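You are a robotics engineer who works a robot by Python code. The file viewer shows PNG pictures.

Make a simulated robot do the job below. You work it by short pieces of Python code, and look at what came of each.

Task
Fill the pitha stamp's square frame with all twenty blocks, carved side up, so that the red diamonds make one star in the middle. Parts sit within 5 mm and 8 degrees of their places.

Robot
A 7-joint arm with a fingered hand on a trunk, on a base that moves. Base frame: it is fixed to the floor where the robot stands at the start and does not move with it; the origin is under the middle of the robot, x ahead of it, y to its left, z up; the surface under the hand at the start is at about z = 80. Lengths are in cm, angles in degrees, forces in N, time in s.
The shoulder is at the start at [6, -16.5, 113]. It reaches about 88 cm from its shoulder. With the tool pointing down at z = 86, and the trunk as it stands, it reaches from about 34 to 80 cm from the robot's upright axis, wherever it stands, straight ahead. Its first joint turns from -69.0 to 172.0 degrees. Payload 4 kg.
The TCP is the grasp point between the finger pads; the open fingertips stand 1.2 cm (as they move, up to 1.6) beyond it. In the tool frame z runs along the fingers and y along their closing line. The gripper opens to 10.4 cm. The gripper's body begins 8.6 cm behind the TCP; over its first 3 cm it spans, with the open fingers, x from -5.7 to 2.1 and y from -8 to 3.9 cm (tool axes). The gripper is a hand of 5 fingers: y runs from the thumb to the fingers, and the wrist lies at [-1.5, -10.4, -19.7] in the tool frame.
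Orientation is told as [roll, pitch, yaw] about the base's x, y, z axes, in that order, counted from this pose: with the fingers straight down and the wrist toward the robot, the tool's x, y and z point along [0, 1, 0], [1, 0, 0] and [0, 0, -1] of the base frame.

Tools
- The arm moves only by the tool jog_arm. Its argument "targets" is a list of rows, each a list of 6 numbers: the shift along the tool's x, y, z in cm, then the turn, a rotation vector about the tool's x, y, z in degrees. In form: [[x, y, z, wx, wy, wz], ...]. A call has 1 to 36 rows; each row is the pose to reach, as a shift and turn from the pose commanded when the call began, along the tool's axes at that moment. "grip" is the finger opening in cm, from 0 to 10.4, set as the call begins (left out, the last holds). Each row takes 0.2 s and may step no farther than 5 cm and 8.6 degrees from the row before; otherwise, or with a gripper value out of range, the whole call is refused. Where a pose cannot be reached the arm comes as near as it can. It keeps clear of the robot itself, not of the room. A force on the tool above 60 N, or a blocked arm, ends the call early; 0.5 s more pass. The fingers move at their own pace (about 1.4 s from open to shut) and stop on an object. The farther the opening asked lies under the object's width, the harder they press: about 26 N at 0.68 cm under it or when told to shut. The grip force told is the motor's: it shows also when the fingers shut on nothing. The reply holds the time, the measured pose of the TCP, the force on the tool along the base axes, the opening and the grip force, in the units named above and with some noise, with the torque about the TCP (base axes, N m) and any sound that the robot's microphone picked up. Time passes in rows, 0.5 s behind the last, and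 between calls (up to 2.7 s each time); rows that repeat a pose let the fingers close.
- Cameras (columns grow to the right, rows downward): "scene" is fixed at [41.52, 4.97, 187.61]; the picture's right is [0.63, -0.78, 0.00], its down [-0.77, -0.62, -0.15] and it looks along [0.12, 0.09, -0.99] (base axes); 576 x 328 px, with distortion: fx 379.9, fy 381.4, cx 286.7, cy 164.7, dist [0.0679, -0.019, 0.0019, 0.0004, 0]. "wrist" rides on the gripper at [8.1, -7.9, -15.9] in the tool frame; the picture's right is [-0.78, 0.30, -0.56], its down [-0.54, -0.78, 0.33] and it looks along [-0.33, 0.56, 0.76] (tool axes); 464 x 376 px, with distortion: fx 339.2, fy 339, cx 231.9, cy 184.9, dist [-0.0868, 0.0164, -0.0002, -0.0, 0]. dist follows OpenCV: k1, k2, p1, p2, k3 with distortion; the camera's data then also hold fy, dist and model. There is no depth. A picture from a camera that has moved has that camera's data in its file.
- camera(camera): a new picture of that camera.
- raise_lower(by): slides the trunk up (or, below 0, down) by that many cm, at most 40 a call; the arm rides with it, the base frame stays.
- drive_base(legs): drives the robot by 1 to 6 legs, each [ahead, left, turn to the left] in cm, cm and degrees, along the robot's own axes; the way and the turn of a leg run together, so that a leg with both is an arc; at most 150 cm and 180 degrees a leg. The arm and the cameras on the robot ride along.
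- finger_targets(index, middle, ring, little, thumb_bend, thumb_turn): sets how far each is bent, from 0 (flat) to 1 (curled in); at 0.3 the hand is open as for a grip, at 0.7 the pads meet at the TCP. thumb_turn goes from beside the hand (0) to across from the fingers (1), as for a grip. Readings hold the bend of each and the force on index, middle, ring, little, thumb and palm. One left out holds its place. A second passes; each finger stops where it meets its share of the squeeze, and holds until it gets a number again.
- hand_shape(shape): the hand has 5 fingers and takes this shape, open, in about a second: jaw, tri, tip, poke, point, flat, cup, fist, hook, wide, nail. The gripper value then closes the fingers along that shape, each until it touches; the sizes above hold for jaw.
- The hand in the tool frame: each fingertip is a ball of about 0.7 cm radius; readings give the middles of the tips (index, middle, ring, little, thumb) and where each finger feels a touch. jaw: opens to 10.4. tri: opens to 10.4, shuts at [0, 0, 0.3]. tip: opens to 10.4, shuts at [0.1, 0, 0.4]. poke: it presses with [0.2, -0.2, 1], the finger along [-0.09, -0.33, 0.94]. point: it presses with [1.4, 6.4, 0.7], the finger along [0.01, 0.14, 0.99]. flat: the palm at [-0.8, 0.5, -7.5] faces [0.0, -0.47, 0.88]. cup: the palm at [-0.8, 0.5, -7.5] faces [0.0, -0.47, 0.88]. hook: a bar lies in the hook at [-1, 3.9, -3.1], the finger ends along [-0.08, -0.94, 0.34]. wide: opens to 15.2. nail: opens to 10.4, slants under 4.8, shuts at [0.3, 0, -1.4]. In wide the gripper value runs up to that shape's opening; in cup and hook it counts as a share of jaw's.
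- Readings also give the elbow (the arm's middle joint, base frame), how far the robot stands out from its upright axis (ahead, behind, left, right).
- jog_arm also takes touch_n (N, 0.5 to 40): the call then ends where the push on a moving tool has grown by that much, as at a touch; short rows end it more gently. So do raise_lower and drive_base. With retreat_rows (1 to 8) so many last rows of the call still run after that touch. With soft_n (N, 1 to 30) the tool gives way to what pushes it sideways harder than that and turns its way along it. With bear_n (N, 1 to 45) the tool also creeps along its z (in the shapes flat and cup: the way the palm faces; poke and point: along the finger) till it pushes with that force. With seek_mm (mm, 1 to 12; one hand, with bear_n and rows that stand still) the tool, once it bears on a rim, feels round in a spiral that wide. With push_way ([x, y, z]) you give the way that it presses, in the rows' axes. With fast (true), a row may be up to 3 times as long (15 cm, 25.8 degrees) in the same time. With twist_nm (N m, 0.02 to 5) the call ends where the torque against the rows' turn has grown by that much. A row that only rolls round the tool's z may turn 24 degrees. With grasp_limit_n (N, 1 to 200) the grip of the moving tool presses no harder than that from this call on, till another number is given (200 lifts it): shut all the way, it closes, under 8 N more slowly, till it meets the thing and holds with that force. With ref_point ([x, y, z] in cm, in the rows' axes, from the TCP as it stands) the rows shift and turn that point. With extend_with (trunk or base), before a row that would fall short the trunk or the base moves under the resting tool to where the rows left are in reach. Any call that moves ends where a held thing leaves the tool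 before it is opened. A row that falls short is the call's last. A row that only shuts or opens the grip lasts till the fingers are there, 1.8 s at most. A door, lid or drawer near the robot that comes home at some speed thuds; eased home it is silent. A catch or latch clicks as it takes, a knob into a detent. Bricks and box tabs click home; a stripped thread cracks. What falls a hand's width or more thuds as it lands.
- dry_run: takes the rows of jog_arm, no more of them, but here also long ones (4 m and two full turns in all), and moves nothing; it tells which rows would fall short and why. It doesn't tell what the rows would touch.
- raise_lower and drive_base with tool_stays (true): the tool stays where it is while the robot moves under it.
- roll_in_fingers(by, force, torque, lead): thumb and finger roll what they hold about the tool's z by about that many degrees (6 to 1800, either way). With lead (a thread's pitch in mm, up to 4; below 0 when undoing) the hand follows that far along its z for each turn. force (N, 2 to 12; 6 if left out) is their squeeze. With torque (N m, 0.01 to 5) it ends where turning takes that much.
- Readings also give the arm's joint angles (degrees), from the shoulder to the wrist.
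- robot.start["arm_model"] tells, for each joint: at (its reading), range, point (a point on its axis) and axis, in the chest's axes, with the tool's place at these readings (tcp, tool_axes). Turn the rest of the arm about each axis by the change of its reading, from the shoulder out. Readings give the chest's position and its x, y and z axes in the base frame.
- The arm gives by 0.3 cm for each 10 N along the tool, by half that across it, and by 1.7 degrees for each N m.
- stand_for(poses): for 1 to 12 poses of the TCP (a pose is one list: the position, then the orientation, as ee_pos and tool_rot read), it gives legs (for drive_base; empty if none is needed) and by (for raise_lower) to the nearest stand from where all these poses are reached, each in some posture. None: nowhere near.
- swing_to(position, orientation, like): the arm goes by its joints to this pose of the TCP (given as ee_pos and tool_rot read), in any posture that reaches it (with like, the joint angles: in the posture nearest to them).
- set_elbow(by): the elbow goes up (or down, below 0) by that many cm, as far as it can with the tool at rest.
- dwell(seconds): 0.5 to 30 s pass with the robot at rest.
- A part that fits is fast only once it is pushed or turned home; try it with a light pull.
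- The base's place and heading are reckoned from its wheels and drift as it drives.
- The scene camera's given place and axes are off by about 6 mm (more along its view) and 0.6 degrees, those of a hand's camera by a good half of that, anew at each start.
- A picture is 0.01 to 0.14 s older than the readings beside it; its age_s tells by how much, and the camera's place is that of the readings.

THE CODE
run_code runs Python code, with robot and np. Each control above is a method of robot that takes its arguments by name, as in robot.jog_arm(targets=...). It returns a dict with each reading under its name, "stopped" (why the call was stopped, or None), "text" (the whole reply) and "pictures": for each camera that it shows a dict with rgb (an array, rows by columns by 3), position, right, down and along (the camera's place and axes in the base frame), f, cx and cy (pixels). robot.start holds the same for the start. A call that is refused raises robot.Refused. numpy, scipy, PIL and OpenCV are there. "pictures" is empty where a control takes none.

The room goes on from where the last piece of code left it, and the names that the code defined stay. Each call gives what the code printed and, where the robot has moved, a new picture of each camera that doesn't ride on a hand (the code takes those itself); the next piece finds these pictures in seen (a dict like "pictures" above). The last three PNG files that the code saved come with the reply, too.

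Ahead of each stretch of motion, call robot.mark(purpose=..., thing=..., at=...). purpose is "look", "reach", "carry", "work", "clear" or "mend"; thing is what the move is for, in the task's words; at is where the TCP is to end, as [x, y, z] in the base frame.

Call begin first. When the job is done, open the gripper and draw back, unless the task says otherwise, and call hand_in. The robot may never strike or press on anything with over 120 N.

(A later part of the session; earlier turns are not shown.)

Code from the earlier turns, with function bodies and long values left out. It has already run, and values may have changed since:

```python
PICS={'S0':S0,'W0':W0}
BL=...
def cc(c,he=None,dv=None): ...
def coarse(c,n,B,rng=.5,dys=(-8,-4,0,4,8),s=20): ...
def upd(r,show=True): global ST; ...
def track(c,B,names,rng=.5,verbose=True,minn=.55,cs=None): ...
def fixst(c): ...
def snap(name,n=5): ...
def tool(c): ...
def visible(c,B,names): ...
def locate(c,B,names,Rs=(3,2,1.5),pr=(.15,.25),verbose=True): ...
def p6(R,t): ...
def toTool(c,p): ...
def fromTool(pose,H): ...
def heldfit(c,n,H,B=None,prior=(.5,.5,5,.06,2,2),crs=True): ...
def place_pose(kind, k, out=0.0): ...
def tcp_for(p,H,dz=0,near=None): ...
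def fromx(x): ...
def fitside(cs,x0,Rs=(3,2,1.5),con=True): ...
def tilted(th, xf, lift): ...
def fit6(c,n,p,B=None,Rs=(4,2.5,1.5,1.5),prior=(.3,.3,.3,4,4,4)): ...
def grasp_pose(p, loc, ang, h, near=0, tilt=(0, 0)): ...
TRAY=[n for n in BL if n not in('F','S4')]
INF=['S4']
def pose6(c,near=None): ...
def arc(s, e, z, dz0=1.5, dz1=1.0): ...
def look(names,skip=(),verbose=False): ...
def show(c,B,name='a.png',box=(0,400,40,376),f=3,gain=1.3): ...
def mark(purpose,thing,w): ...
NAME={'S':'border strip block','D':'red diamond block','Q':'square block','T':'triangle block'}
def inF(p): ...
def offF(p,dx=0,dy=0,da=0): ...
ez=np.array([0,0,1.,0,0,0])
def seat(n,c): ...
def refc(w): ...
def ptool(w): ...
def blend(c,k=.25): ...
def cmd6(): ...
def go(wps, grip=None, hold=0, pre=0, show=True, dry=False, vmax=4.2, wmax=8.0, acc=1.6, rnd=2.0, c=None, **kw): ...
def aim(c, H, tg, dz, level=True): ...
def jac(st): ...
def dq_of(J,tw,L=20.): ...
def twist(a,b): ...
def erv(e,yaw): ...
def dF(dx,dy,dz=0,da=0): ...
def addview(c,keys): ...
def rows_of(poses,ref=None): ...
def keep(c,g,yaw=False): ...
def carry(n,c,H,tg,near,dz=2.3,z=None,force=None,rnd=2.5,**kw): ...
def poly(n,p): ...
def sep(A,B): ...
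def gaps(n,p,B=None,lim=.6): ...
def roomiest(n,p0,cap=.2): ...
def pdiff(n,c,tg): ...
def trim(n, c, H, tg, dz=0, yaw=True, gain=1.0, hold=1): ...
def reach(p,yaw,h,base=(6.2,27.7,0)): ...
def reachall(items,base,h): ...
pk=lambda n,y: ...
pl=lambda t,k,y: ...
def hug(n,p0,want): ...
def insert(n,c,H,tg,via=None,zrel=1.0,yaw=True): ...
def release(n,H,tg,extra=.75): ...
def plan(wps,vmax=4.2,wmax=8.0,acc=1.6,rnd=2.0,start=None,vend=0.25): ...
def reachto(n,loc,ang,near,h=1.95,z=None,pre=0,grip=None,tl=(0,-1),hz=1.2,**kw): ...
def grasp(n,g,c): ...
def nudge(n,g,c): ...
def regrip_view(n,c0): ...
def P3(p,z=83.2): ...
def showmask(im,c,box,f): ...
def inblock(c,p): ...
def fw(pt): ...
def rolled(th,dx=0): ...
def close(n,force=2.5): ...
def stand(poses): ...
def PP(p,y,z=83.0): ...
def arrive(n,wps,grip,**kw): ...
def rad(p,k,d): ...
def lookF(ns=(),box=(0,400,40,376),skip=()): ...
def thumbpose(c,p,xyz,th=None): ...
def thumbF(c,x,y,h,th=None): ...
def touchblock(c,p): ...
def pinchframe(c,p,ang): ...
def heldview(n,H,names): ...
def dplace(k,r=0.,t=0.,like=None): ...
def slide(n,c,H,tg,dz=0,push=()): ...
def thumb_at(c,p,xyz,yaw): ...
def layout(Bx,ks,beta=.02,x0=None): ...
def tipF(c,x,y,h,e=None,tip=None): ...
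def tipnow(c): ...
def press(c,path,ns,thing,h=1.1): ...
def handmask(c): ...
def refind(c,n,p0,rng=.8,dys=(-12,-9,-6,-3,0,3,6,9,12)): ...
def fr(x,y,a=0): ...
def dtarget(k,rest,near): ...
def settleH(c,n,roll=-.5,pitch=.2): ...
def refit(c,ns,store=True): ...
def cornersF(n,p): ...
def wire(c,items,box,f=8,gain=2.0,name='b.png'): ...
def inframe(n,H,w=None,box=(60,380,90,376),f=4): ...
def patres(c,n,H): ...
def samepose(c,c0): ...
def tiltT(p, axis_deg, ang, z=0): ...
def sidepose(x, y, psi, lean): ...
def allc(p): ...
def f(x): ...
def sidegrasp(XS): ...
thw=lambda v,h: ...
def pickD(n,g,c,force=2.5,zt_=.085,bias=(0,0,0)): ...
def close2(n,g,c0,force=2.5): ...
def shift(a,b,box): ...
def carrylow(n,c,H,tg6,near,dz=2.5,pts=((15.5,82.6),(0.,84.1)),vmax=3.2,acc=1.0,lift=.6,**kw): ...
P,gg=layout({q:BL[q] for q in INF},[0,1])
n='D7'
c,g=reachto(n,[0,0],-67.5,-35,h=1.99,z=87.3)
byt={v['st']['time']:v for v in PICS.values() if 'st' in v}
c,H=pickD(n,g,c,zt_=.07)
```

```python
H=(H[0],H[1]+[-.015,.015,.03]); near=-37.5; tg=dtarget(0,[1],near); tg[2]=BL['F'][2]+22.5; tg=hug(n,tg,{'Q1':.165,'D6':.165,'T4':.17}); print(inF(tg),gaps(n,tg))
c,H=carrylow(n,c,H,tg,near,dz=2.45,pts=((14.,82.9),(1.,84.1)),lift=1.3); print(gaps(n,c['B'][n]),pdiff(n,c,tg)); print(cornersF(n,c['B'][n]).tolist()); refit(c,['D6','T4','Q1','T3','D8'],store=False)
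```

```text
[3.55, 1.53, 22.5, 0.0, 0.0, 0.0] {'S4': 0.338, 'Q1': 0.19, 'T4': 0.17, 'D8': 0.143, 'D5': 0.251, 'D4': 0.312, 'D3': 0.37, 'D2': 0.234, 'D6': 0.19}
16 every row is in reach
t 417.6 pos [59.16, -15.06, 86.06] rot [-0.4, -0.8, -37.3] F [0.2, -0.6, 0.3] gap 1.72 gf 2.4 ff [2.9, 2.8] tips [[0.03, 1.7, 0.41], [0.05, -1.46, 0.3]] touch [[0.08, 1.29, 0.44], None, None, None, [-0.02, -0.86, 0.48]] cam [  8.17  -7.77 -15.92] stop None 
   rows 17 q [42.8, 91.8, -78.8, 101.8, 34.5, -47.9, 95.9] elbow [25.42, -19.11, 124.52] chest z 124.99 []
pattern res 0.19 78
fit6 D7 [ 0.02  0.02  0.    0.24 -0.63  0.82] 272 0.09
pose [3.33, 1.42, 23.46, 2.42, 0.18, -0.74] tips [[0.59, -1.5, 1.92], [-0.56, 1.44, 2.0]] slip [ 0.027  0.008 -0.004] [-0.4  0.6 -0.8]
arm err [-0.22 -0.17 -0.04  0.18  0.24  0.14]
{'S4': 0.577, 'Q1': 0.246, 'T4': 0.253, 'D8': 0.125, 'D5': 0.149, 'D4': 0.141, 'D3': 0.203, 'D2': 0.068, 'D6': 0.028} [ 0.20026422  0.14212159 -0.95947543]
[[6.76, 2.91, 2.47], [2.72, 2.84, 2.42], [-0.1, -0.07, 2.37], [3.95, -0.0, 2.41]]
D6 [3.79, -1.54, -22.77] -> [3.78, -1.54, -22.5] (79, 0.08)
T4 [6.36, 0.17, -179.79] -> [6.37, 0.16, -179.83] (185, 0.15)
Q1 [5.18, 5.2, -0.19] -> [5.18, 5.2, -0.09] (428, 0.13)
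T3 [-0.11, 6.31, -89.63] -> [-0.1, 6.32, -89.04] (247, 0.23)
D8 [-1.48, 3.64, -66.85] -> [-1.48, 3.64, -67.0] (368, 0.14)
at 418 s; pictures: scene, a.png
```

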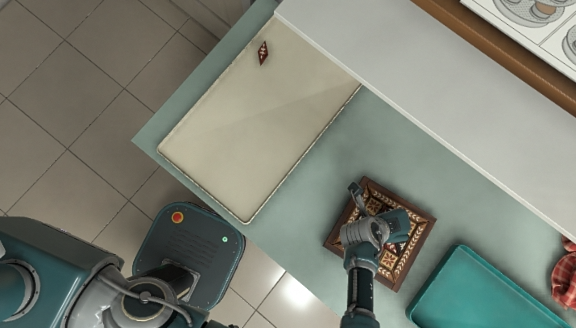

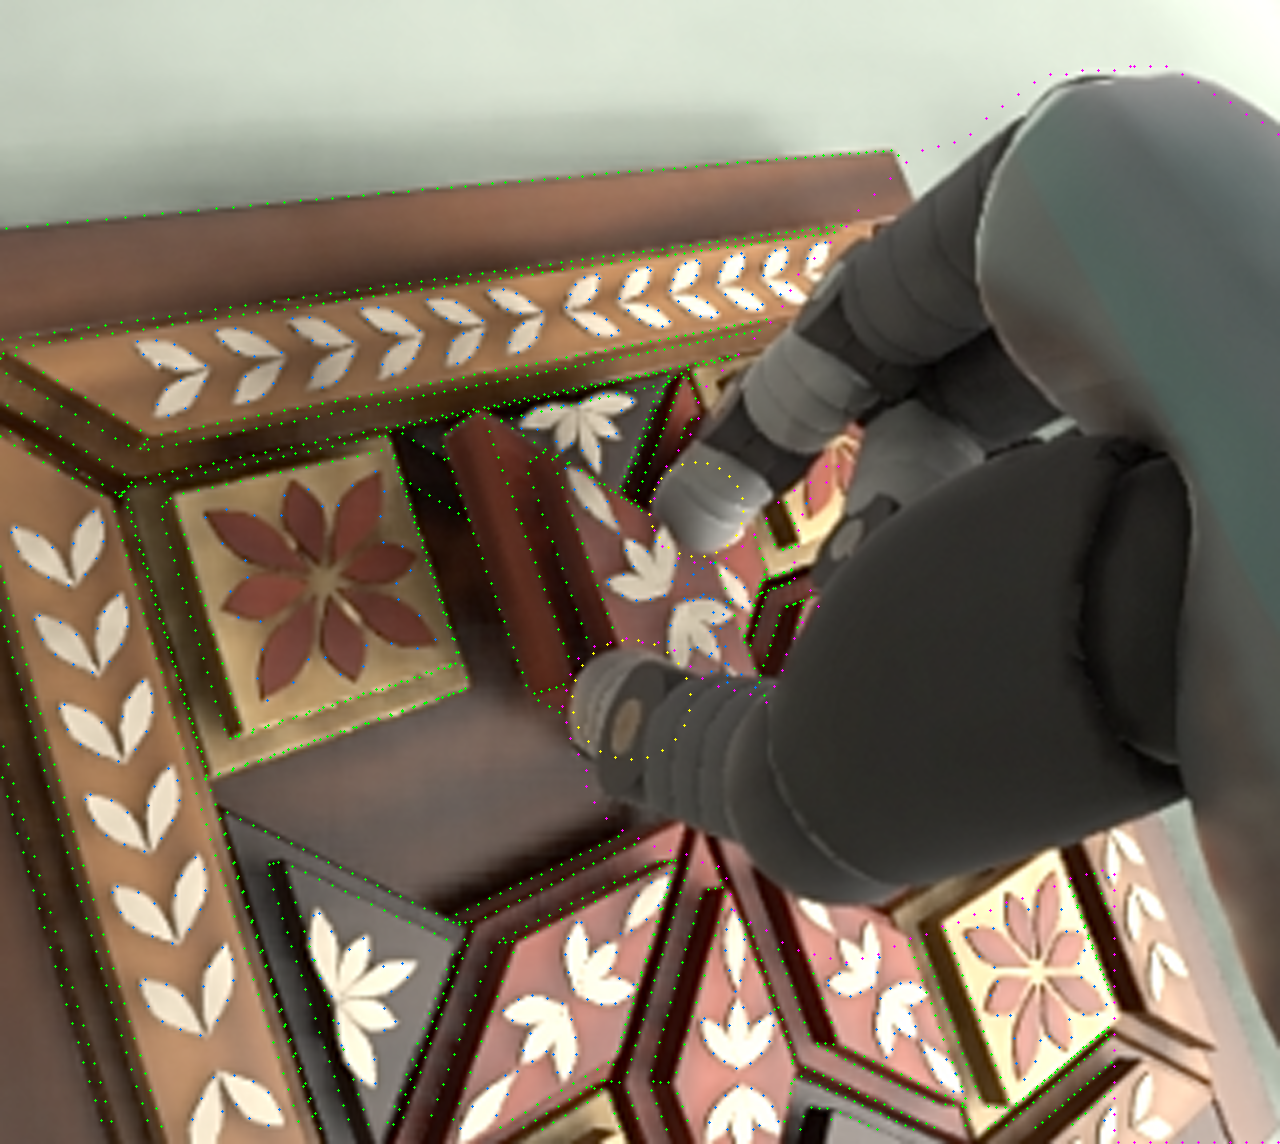

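```python
tg[2]=c['B'][n][2]; tg=hug(n,tg,{'Q1':.14,'D6':.16,'T4':.15}); print(inF(tg),gaps(n,tg))
c,H=trim(n,c,H,tg,dz=-.85,yaw=False,hold=0); print(cornersF(n,c['B'][n]).tolist())
```

```text
[3.59, 1.54, 23.46, 0.0, 0.0, 0.0] {'S4': 0.316, 'Q1': 0.124, 'T4': 0.15, 'D8': 0.228, 'D5': 0.266, 'D4': 0.263, 'D3': 0.319, 'D2': 0.185, 'D6': 0.145}
t 418.6 F [-0.1, -0.6, -0.6] ff [2.9, 3.0] gap 1.72 step [ 0.25  0.16 -0.85  0.    0.    0.  ]
pattern res 0.12 75
pose [3.64, 1.57, 23.44, 1.69, 0.13, -0.74] tips [[0.59, -1.5, 1.92], [-0.56, 1.44, 2.0]] slip [0. 0. 0.] [0. 0. 0.]
arm err [ 0.04  0.04  0.12 -0.02 -0.04 -0.02]
gaps {'S4': 0.265, 'Q1': 0.091, 'T4': 0.138, 'D8': 0.239, 'D5': 0.325, 'D4': 0.298, 'D3': 0.354, 'D2': 0.219, 'D6': 0.179} off [-0.04 -0.04  0.02]
[[7.07, 3.06, 1.74], [3.03, 2.99, 1.69], [0.21, 0.09, 1.64], [4.26, 0.15, 1.69]]
at 419 s; pictures: scene, a.png
```

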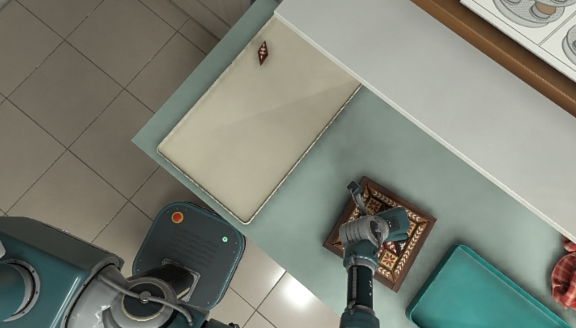

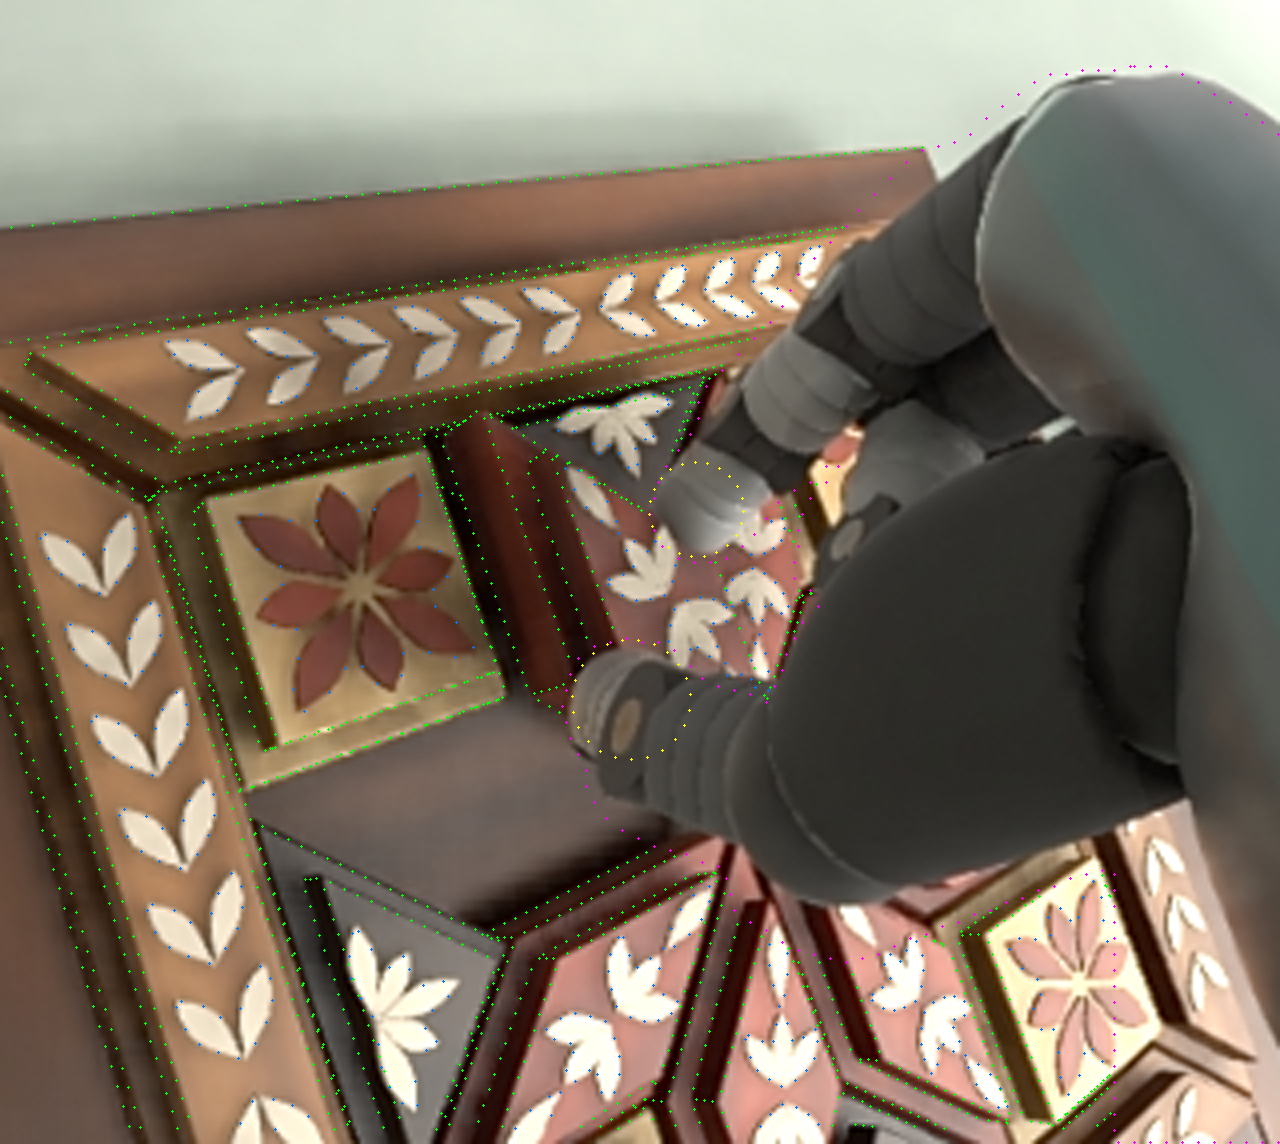

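```python
t2=hug(n,tg,{'Q1':.12,'D6':.15,'T4':.10}); print(inF(t2),gaps(n,t2))
c,H=insert(n,c,H,t2,via=hug(n,tg,{'Q1':.12,'D6':.15,'T4':.135}),zrel=1.2,yaw=False); print(cornersF(n,c['B'][n]).tolist())
```

```text
[3.67, 1.54, 23.46, 0.0, 0.0, 0.0] {'S4': 0.242, 'Q1': 0.118, 'T4': 0.1, 'D8': 0.277, 'D5': 0.32, 'D4': 0.269, 'D3': 0.323, 'D2': 0.199, 'D6': 0.148}
t 419.3 F [-0.3, 0.4, 0.0] ff [2.9, 2.9] gap 1.72 touch [[-0.07, 1.22, 0.44], [-0.01, -0.88, 0.41]]
pattern res 0.1 74
pose [3.74, 1.54, 23.4, 1.12, 0.15, -0.74] tips [[0.59, -1.5, 1.92], [-0.56, 1.44, 2.0]] slip [0. 0. 0.] [0. 0. 0.]
arm err [ 0.07  0.   -0.08  0.01  0.02 -0.04]
gaps {'S4': 0.167, 'Q1': 0.126, 'T4': 0.045, 'D8': 0.329, 'D5': 0.37, 'D4': 0.268, 'D3': 0.321, 'D2': 0.25, 'D6': 0.146} off [-0.07 -0.    0.06]
[[7.17, 3.03, 1.17], [3.12, 2.96, 1.12], [0.31, 0.06, 1.07], [4.36, 0.12, 1.12]]
at 419 s; pictures: scene, a.png
```

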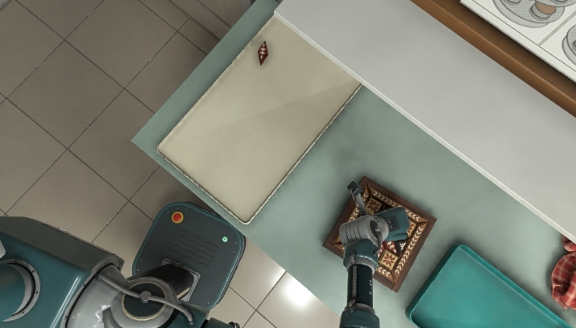

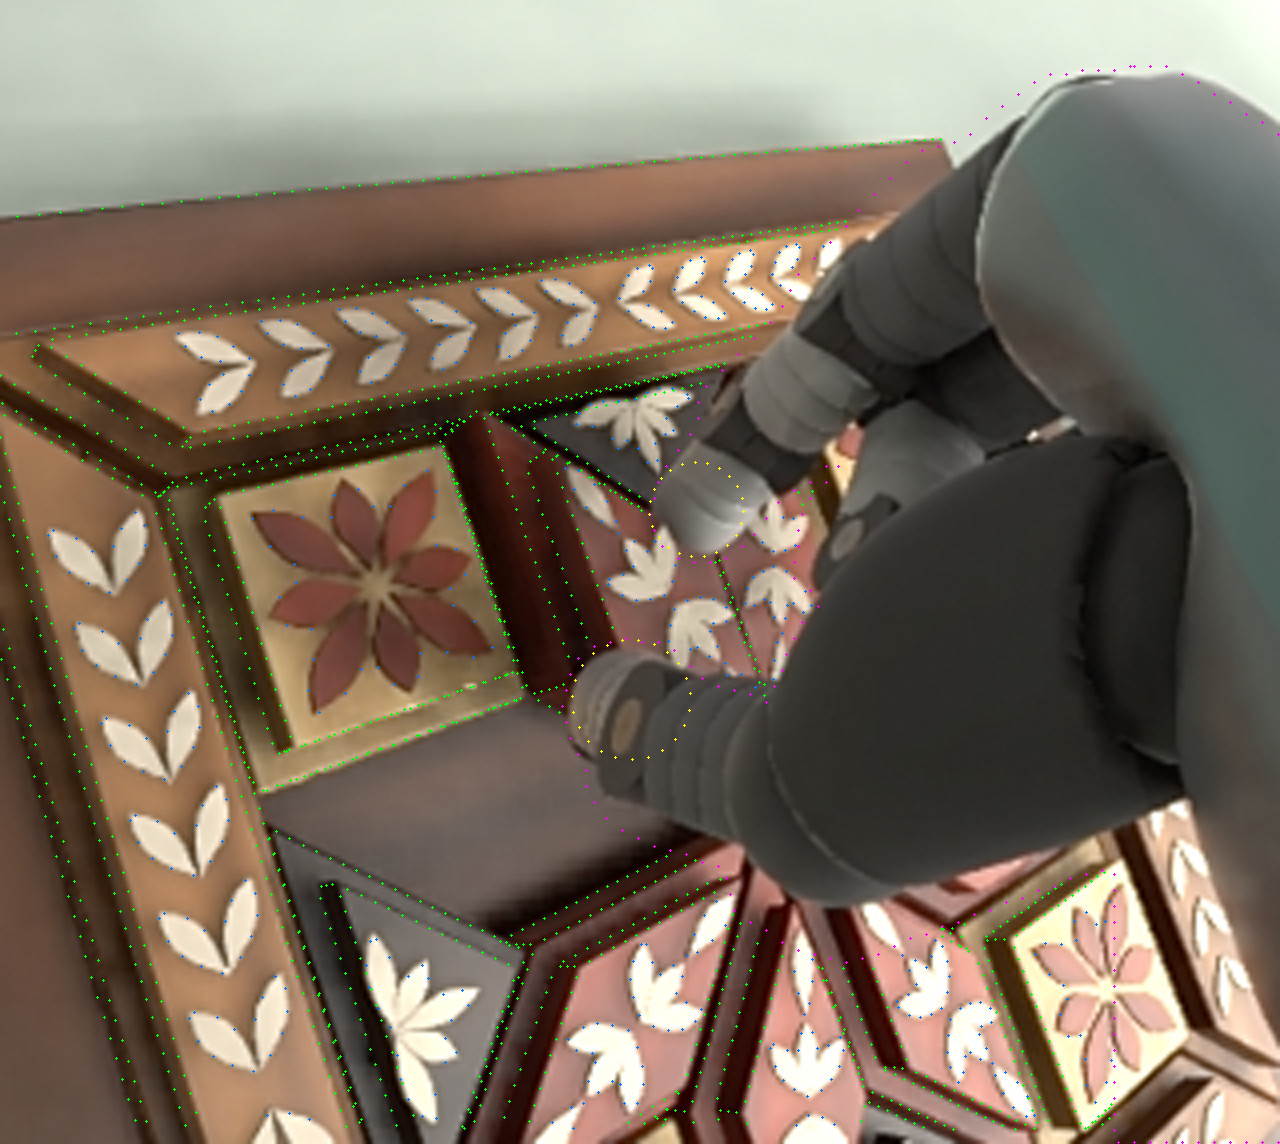

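```python
mark('clear',NAME['D'],cmd6()); c=release(n,H,t2,extra=.25); refit(c,['D6','Q1','T4','T3','D8'],store=False)
P,gg=layout({q:BL[q] for q in INF},[1]); print({k:inF(v)[:3] for k,v in P.items()}); print({k:float(v) for k,v in gg.items()})
```

```text
fit6 D7 [ 0.02  0.06  0.04  0.89 -0.52  0.69] 282 0.11
t 420.6 landed 0.87 [3.7, 1.57, 22.97, 0.0, 0.0, 0.0] (279, 0.12) 6dof [3.73, 1.63, 23.66, 0.04, 0.5, -0.9] gaps {'S4': 0.194, 'Q1': 0.119, 'T4': 0.099, 'D8': 0.266, 'D5': 0.377, 'D4': 0.326, 'D3': 0.382, 'D2': 0.255, 'D6': 0.205} ff [0.0, 0.1] []
D6 [3.79, -1.54, -22.77] -> [3.79, -1.54, -22.61] (124, 0.14)
Q1 [5.18, 5.2, -0.19] -> [5.18, 5.2, -0.03] (431, 0.12)
T4 [6.36, 0.17, -179.79] -> [6.37, 0.15, -179.69] (216, 0.1)
T3 [-0.11, 6.31, -89.63] -> [-0.1, 6.32, -89.21] (227, 0.2)
D8 [-1.48, 3.64, -66.85] -> [-1.49, 3.64, -66.89] (273, 0.14)
{'D1_': [1.53, 3.65, 67.97]}
{('D1_', 'S1'): 0.16, ('D1_', 'Q1'): 0.16, ('D1_', 'T3'): 0.25, ('D1_', 'D8'): 0.14, ('D1_', 'D7'): 0.15}
at 421 s; pictures: scene, a.png
```

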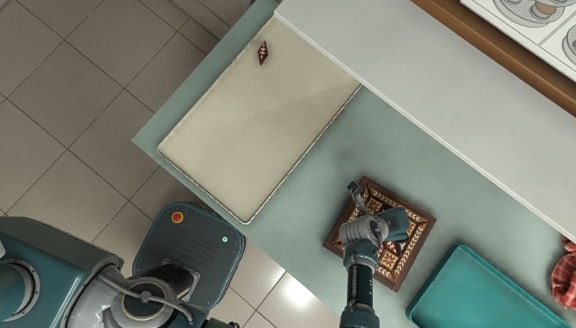

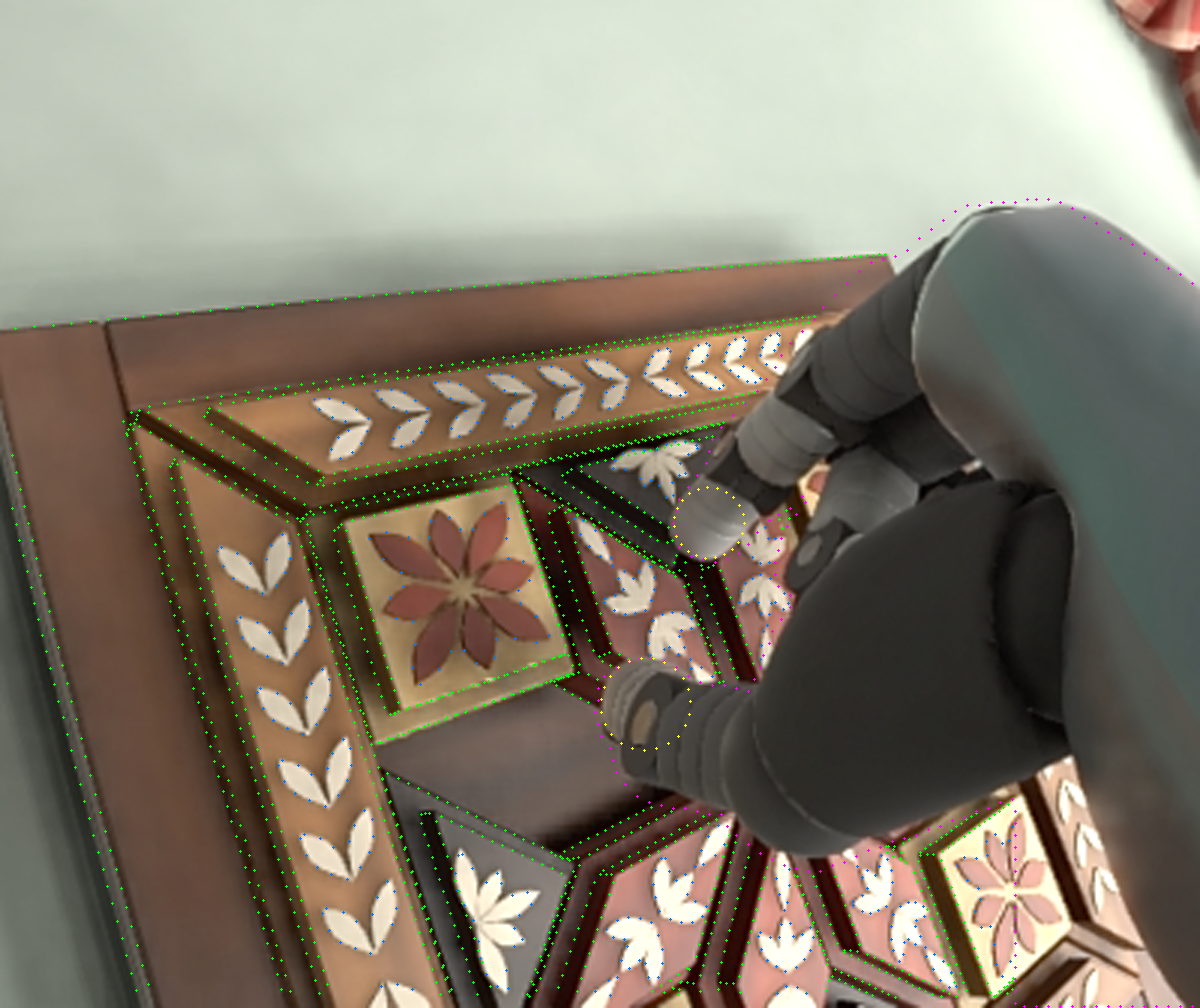

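```python
n='D1'; g=grasp_pose(BL[n],[0,0],-67.5,1.99,near=-37,tilt=(0,-1)); print(g)
W=arc(cmd6(),g+ez*1.2,87.3)+[g-ez*.3+[.3,.3,0,0,0,0]]; go(W,dry=True,rnd=2.5)
print(robot.stand_for(poses=[list(g)])['text'][-300:])
```

```text
[ 76.33593916  41.09030807  83.00458225   0.          -1.         -37.74472363]
20 every row is in reach
legs: [[15.0, 0.0, 0.0]]
by: 0.0
at 421 s; pictures: scene
```

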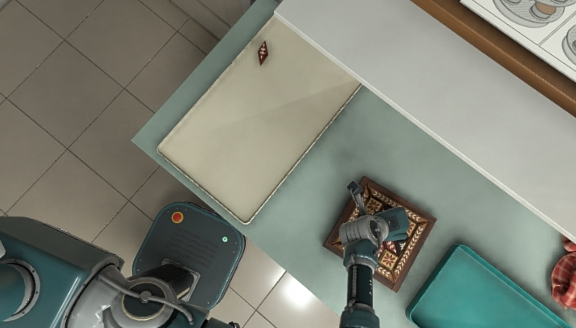

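```python
c,g=reachto(n,[0,0],-67.5,-37,h=1.99,z=87.3)
```

```text
20 every row is in reach
t 425.0 pos [76.43, 40.96, 84.14] rot [0.0, -1.1, -38.0] F [-0.5, 0.1, -0.4] gap 2.85 gf 0.0 ff [0.1, 0.0] tips [[0.03, 2.19, 0.41], [-0.12, -2.29, 0.26]] touch None cam [  8.19  -7.94 -15.82] stop None 
   rows 20 q [66.2, 0.1, -78.5, 36.9, 27.7, -80.0, 97.5] elbow [45.82, 23.38, 111.9] chest z 124.97 []
loc ['D1'] dv [ 0.02 -0.    0.07 -0.1   0.11  0.24] n 325 med 0.14
D1 0.66 [76.3  41.16 28.84] d [-0.01  0.01 -0.92] (329, 0.1)
arm err [ 0.12 -0.06 -0.02 -0.12 -0.05  0.01]
at 425 s; pictures: scene, a.png
```

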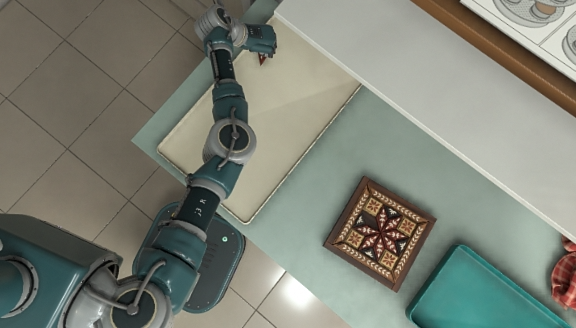

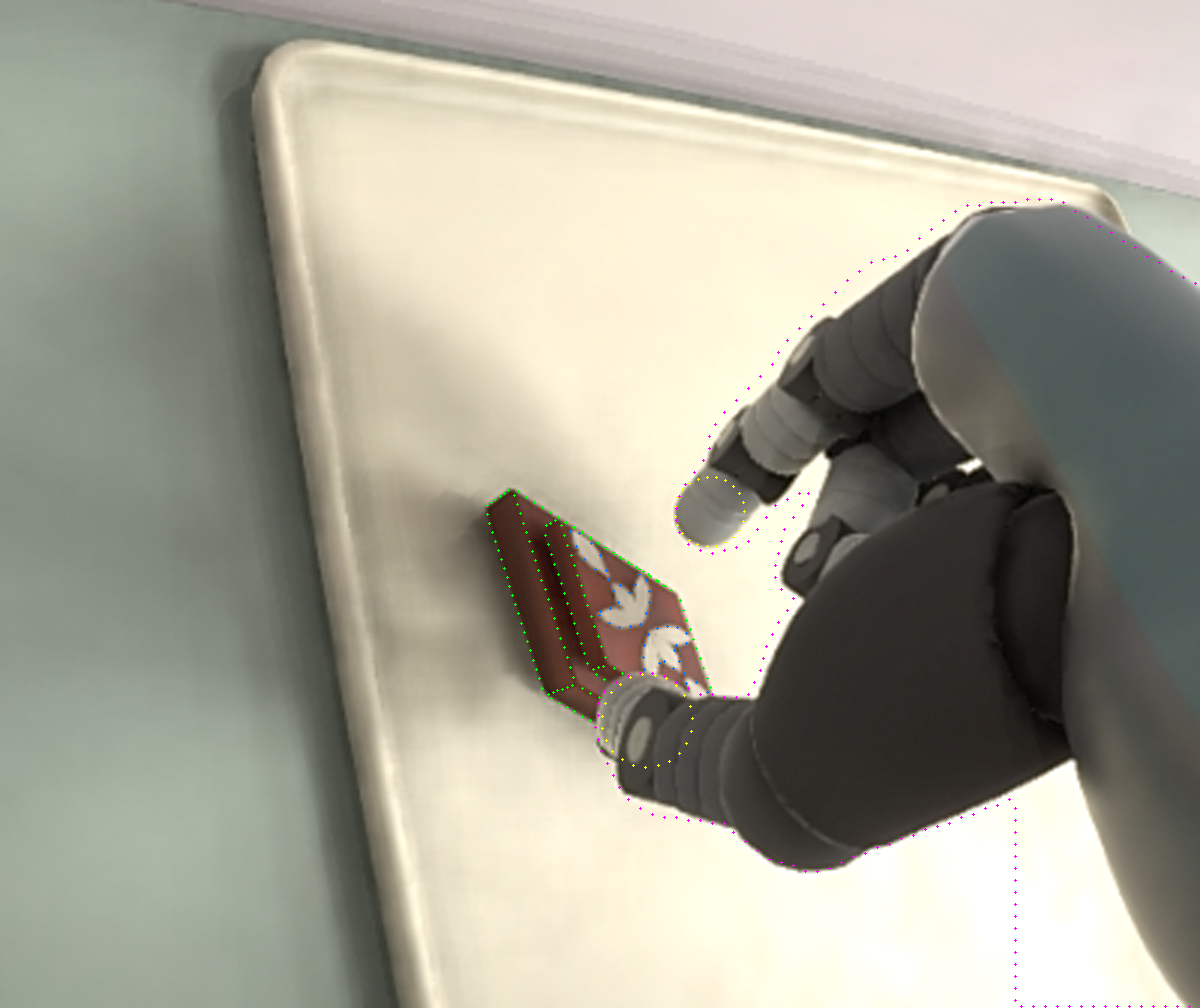

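```python
c=look(TRAY); BL.update(track(c,BL,[n])); g=grasp_pose(BL[n],[0,0],-67.5,1.98,near=-37,tilt=(0,-1))
c,H=pickD(n,g,c,zt_=.07)
```

```text
D1 0.66 [76.29 41.17 28.62] d [-0.    0.   -0.22] (328, 0.09)
before closing [[0.88, -1.98, 2.06], [-1.04, 2.07, 2.13]] ff [0.0, 0.1] err [-0.06  0.08  0.1  -0.09  0.08 -0.06] dv [ 0.23  0.04 -0.02 -0.06  0.01  0.02]
err [-0.06  0.07  0.1   0.    0.    0.  ]
nudged [[0.91, -2.1, 1.94], [-1.01, 1.95, 2.0]] ff [0.0, 0.0] err [ 0.02 -0.02 -0.02  0.03 -0.1   0.04]
t 428.3 pos [76.37, 41.1, 82.99] rot [0.0, -1.0, -38.0] F [-0.6, 0.5, -0.2] gap 1.87 gf 2.5 ff [2.5, 2.3] tips [[0.14, 1.51, 0.37], [-0.05, -1.98, 0.29]] touch [[0.13, 0.9, 0.39], None, None, None, [-0.06, -1.24, 0.32]] cam [  8.13  -7.88 -15.82] stop None 
GRIP gap 1.87 sep 2.29 index z 0.37 bend [0.64, 0.96, 0.98, 0.99, 0.61, 1.0] ok
D1 0.68 [76.24 41.27 29.88] d [-0.05  0.1   1.26] (290, 0.12)
fit6 D1 [ 0.    0.01 -0.01  0.45 -0.04  0.11] 295 0.11
H [ 0.095 -0.247  2.308] [[1.71, 0.09, 1.98], [-1.78, -0.16, 1.98]]
at 428 s; pictures: scene, a.png
```

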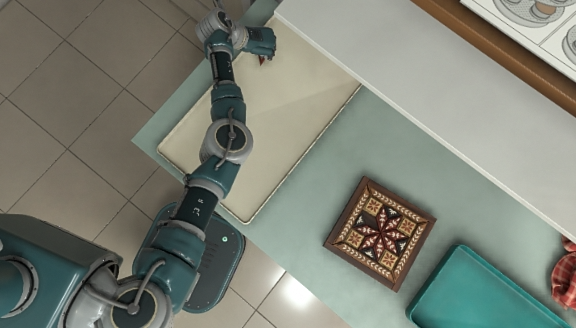

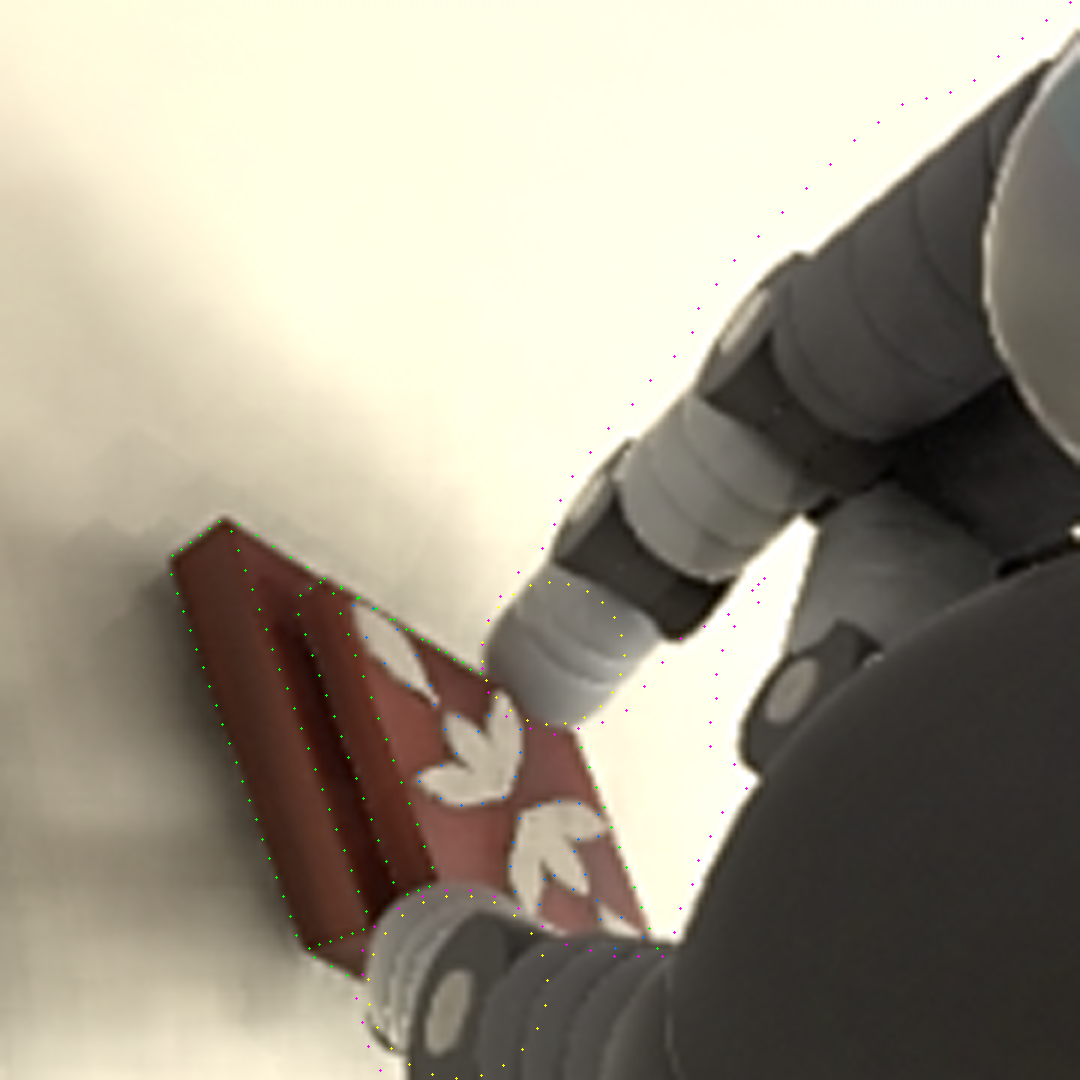

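```python
near=7.5; tg=dtarget(1,[],near); print(inF(tg),gaps(n,tg))
c,H=carrylow(n,c,H,tg,near,dz=2.45,pts=((26.,81.9),(15.,82.9),(2.,84.1)),lift=.9,vmax=3.6); print(gaps(n,c['B'][n]),pdiff(n,c,tg)); print(cornersF(n,c['B'][n]).tolist()); refit(c,['D7','Q1','T3','D8','S1'],store=False)
```

```text
[1.53, 3.65, 67.97, 0.0, 0.0, 0.0] {'S1': 0.157, 'Q1': 0.162, 'T3': 0.251, 'D8': 0.138, 'D5': 0.341, 'D4': 0.401, 'D3': 0.29, 'D2': 0.238, 'D6': 0.349, 'D7': 0.145}
21 every row is in reach
t 433.6 pos [57.26, -12.92, 86.07] rot [-0.2, -1.2, 7.4] F [0.6, -0.1, -0.7] gap 1.86 gf 2.1 ff [2.4, 2.4] tips [[0.02, 1.36, 0.41], [-0.05, -1.98, 0.29]] touch [[0.13, 0.79, 0.4], None, None, None, [-0.1, -1.29, 0.37]] cam [  8.1   -7.9  -15.72] stop None 
   rows 22 q [40.1, 98.2, -82.3, 98.6, 61.8, -11.0, 34.4] elbow [23.2, -19.82, 127.5] chest z 124.85 []
pattern res 0.35 85
fit6 D1 [-0.01 -0.01 -0.    0.02 -0.34 -0.79] 294 0.14
pose [1.44, 3.75, 67.21, 2.38, -0.13, -0.34] tips [[0.57, -1.48, 1.93], [-0.8, 1.57, 1.99]] slip [-0.006 -0.013  0.002] [-0.3 -0.   0.8]
arm err [-0.09  0.08 -0.07  0.29  0.09  0.02]
{'S1': 0.076, 'Q1': 0.256, 'T3': 0.113, 'D8': -0.001, 'D5': 0.33, 'D4': 0.519, 'D3': 0.472, 'D2': 0.424, 'D6': 0.532, 'D7': 0.275} [ 0.10741924 -0.08528656  0.7598884 ]
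[[2.89, 7.2, 2.4], [0.01, 4.35, 2.38], [-0.01, 0.31, 2.36], [2.87, 3.15, 2.38]]
D7 [3.7, 1.57, 22.97] -> [3.67, 1.6, 25.47] (76, 0.26)
Q1 [5.18, 5.2, -0.19] -> [5.18, 5.2, -0.01] (256, 0.18)
T3 [-0.11, 6.31, -89.63] -> [-0.11, 6.32, -89.77] (306, 0.12)
D8 [-1.48, 3.64, -66.85] -> [-1.49, 3.64, -67.04] (378, 0.09)
S1 [-0.03, 8.43, 90.03] -> [-0.03, 8.43, 90.0] (776, 0.13)
at 434 s; pictures: scene, a.png
```

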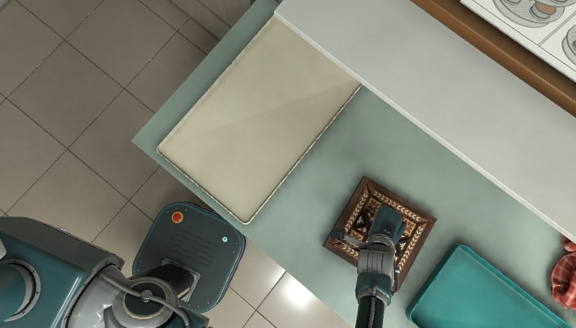

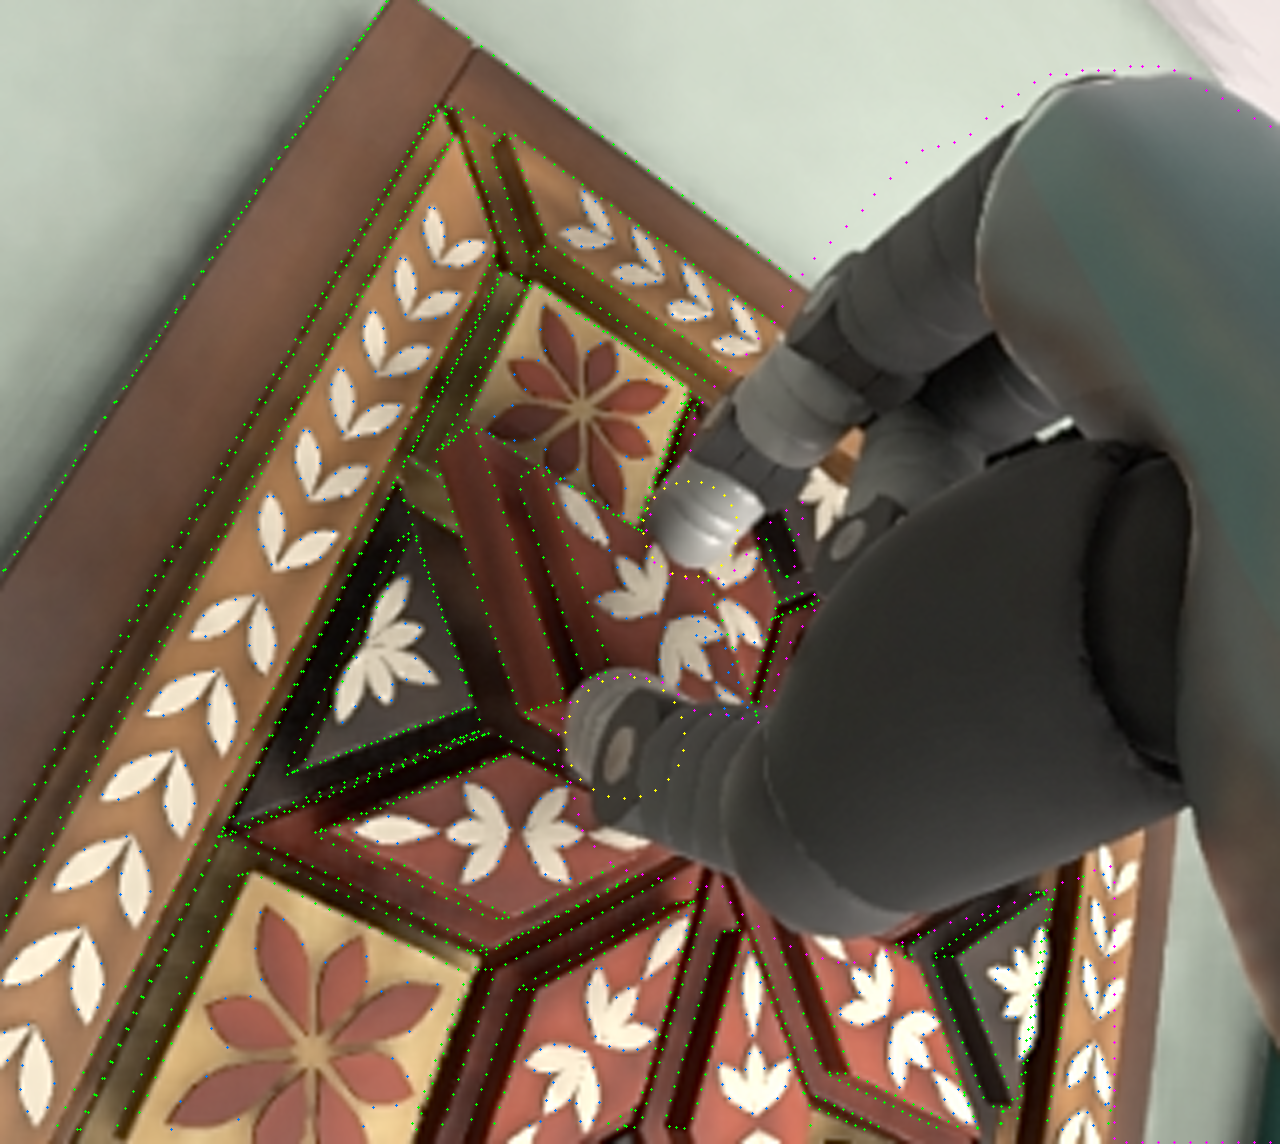

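```python
refit(c,['T3','D8']); tg[2]=c['B'][n][2]; tg=hug(n,tg,{'Q1':.135,'D8':.125,'T3':.21,'D7':.18}); print(inF(tg),gaps(n,tg))
c,H=trim(n,c,H,tg,dz=-.85,yaw=False,hold=0); print(cornersF(n,c['B'][n]).tolist())
```

```text
T3 [-0.11, 6.31, -89.63] -> [-0.11, 6.32, -89.77] (306, 0.12)
D8 [-1.48, 3.64, -66.85] -> [-1.49, 3.64, -67.04] (378, 0.09)
[1.55, 3.74, 67.21, 0.0, 0.0, 0.0] {'S1': 0.092, 'Q1': 0.144, 'T3': 0.214, 'D8': 0.134, 'D5': 0.396, 'D4': 0.504, 'D3': 0.383, 'D2': 0.334, 'D6': 0.442, 'D7': 0.184}
t 434.5 F [0.2, -0.2, -0.4] ff [2.3, 2.3] gap 1.86 step [ 0.11  0.   -0.85  0.    0.    0.  ]
pattern res 0.17 83
fit6 D1 [ 0.   -0.    0.   -0.15 -0.06  0.24] 293 0.11
pose [1.62, 3.64, 67.47, 1.49, -0.3, -0.24] tips [[0.56, -1.48, 1.93], [-0.79, 1.57, 1.99]] slip [-0.002  0.004 -0.   ] [-0.  -0.1 -0.2]
arm err [ 0.08 -0.09 -0.04 -0.   -0.07  0.02]
gaps {'S1': 0.181, 'Q1': 0.076, 'T3': 0.336, 'D8': 0.222, 'D5': 0.393, 'D4': 0.442, 'D3': 0.248, 'D2': 0.259, 'D6': 0.307, 'D7': 0.067} off [-0.08  0.09 -0.26]
[[3.06, 7.1, 1.51], [0.19, 4.24, 1.48], [0.19, 0.19, 1.47], [3.05, 3.05, 1.5]]
at 435 s; pictures: scene, a.png
```

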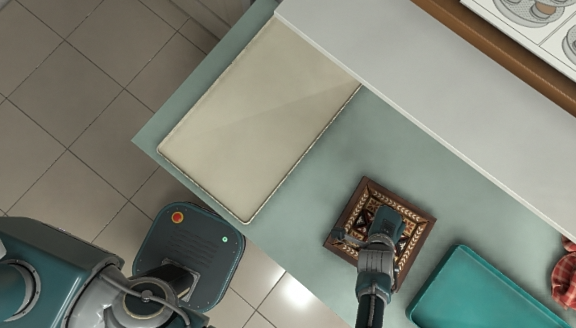

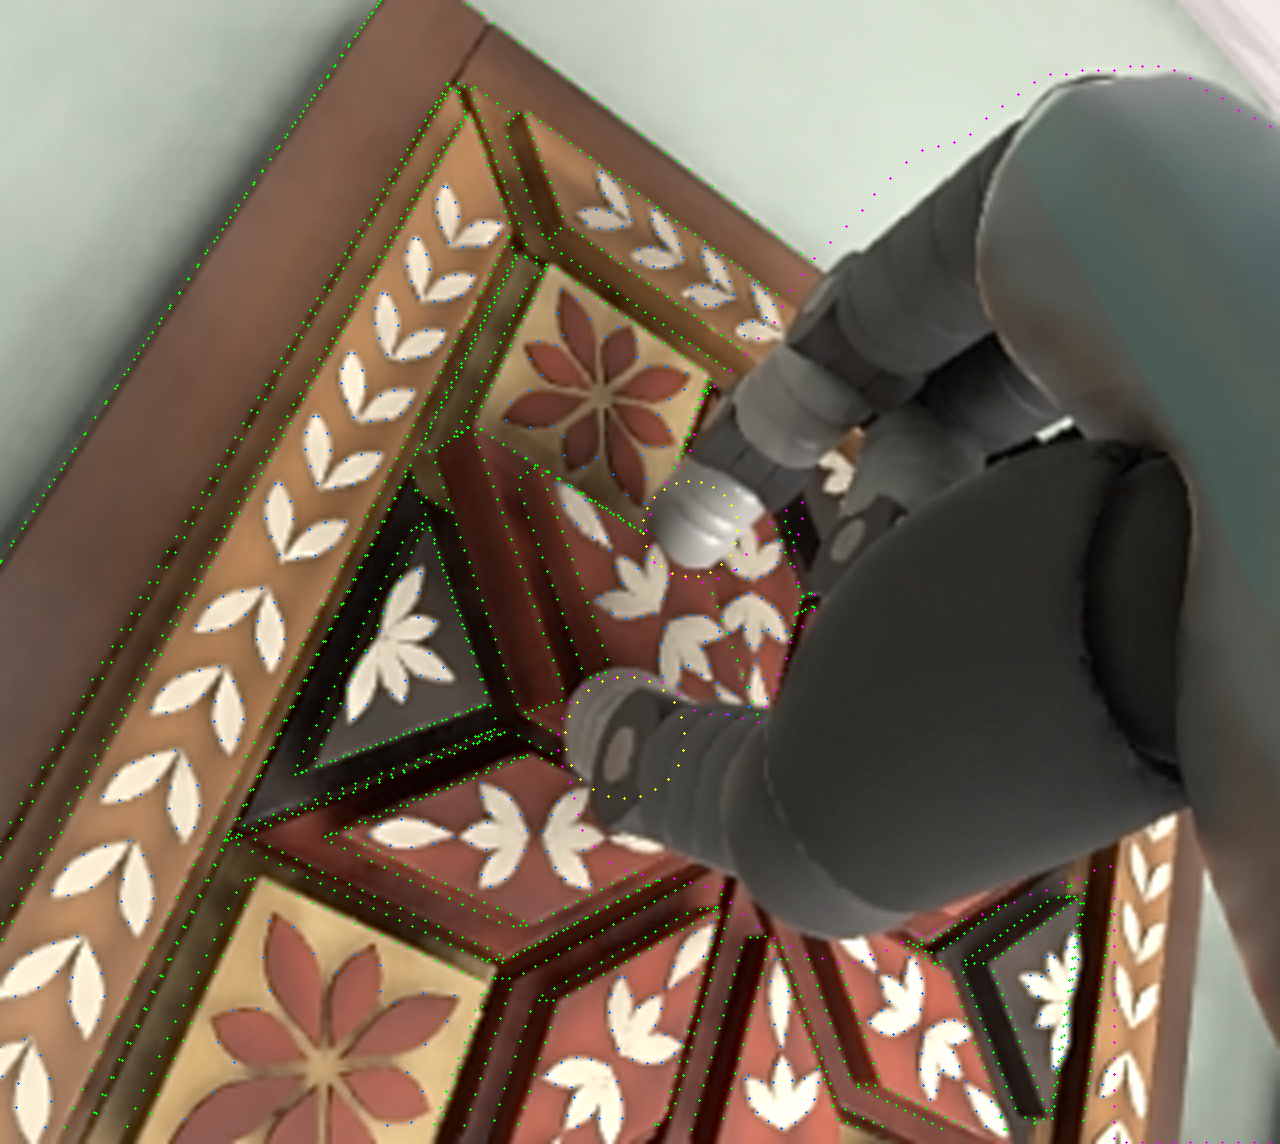

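```python
tg[2]=c['B'][n][2]; tg=hug(n,tg,{'Q1':.15,'D8':.145,'T3':.225,'D7':.175}); print(inF(tg),gaps(n,tg))
c,H=trim(n,c,H,tg,dz=-.06,yaw=False,hold=0); print(cornersF(n,c['B'][n]).tolist())
```

```text
[1.55, 3.72, 67.47, 0.0, 0.0, 0.0] {'S1': 0.101, 'Q1': 0.151, 'T3': 0.226, 'D8': 0.147, 'D5': 0.389, 'D4': 0.481, 'D3': 0.358, 'D2': 0.307, 'D6': 0.416, 'D7': 0.177}
t 434.9 F [-0.1, 0.0, -0.1] ff [2.4, 2.2] gap 1.86 step [-0.08  0.07 -0.06  0.    0.    0.  ]
pattern res 0.19 84
fit6 D1 [ 0.    0.01  0.    0.32 -0.03  0.03] 290 0.12
pose [1.46, 3.72, 67.51, 1.41, -0.18, -0.48] tips [[0.55, -1.48, 1.92], [-0.79, 1.57, 1.99]] slip [ 0.013  0.003 -0.001] [-0.1  0.3 -0. ]
arm err [-0.09 -0.02 -0.02 -0.05  0.09  0.01]
gaps {'S1': 0.098, 'Q1': 0.238, 'T3': 0.164, 'D8': 0.063, 'D5': 0.331, 'D4': 0.482, 'D3': 0.417, 'D2': 0.367, 'D6': 0.477, 'D7': 0.24} off [ 0.09  0.01 -0.04]
[[2.89, 7.18, 1.44], [0.03, 4.32, 1.41], [0.03, 0.27, 1.38], [2.89, 3.13, 1.42]]
at 435 s; pictures: scene, a.png
```

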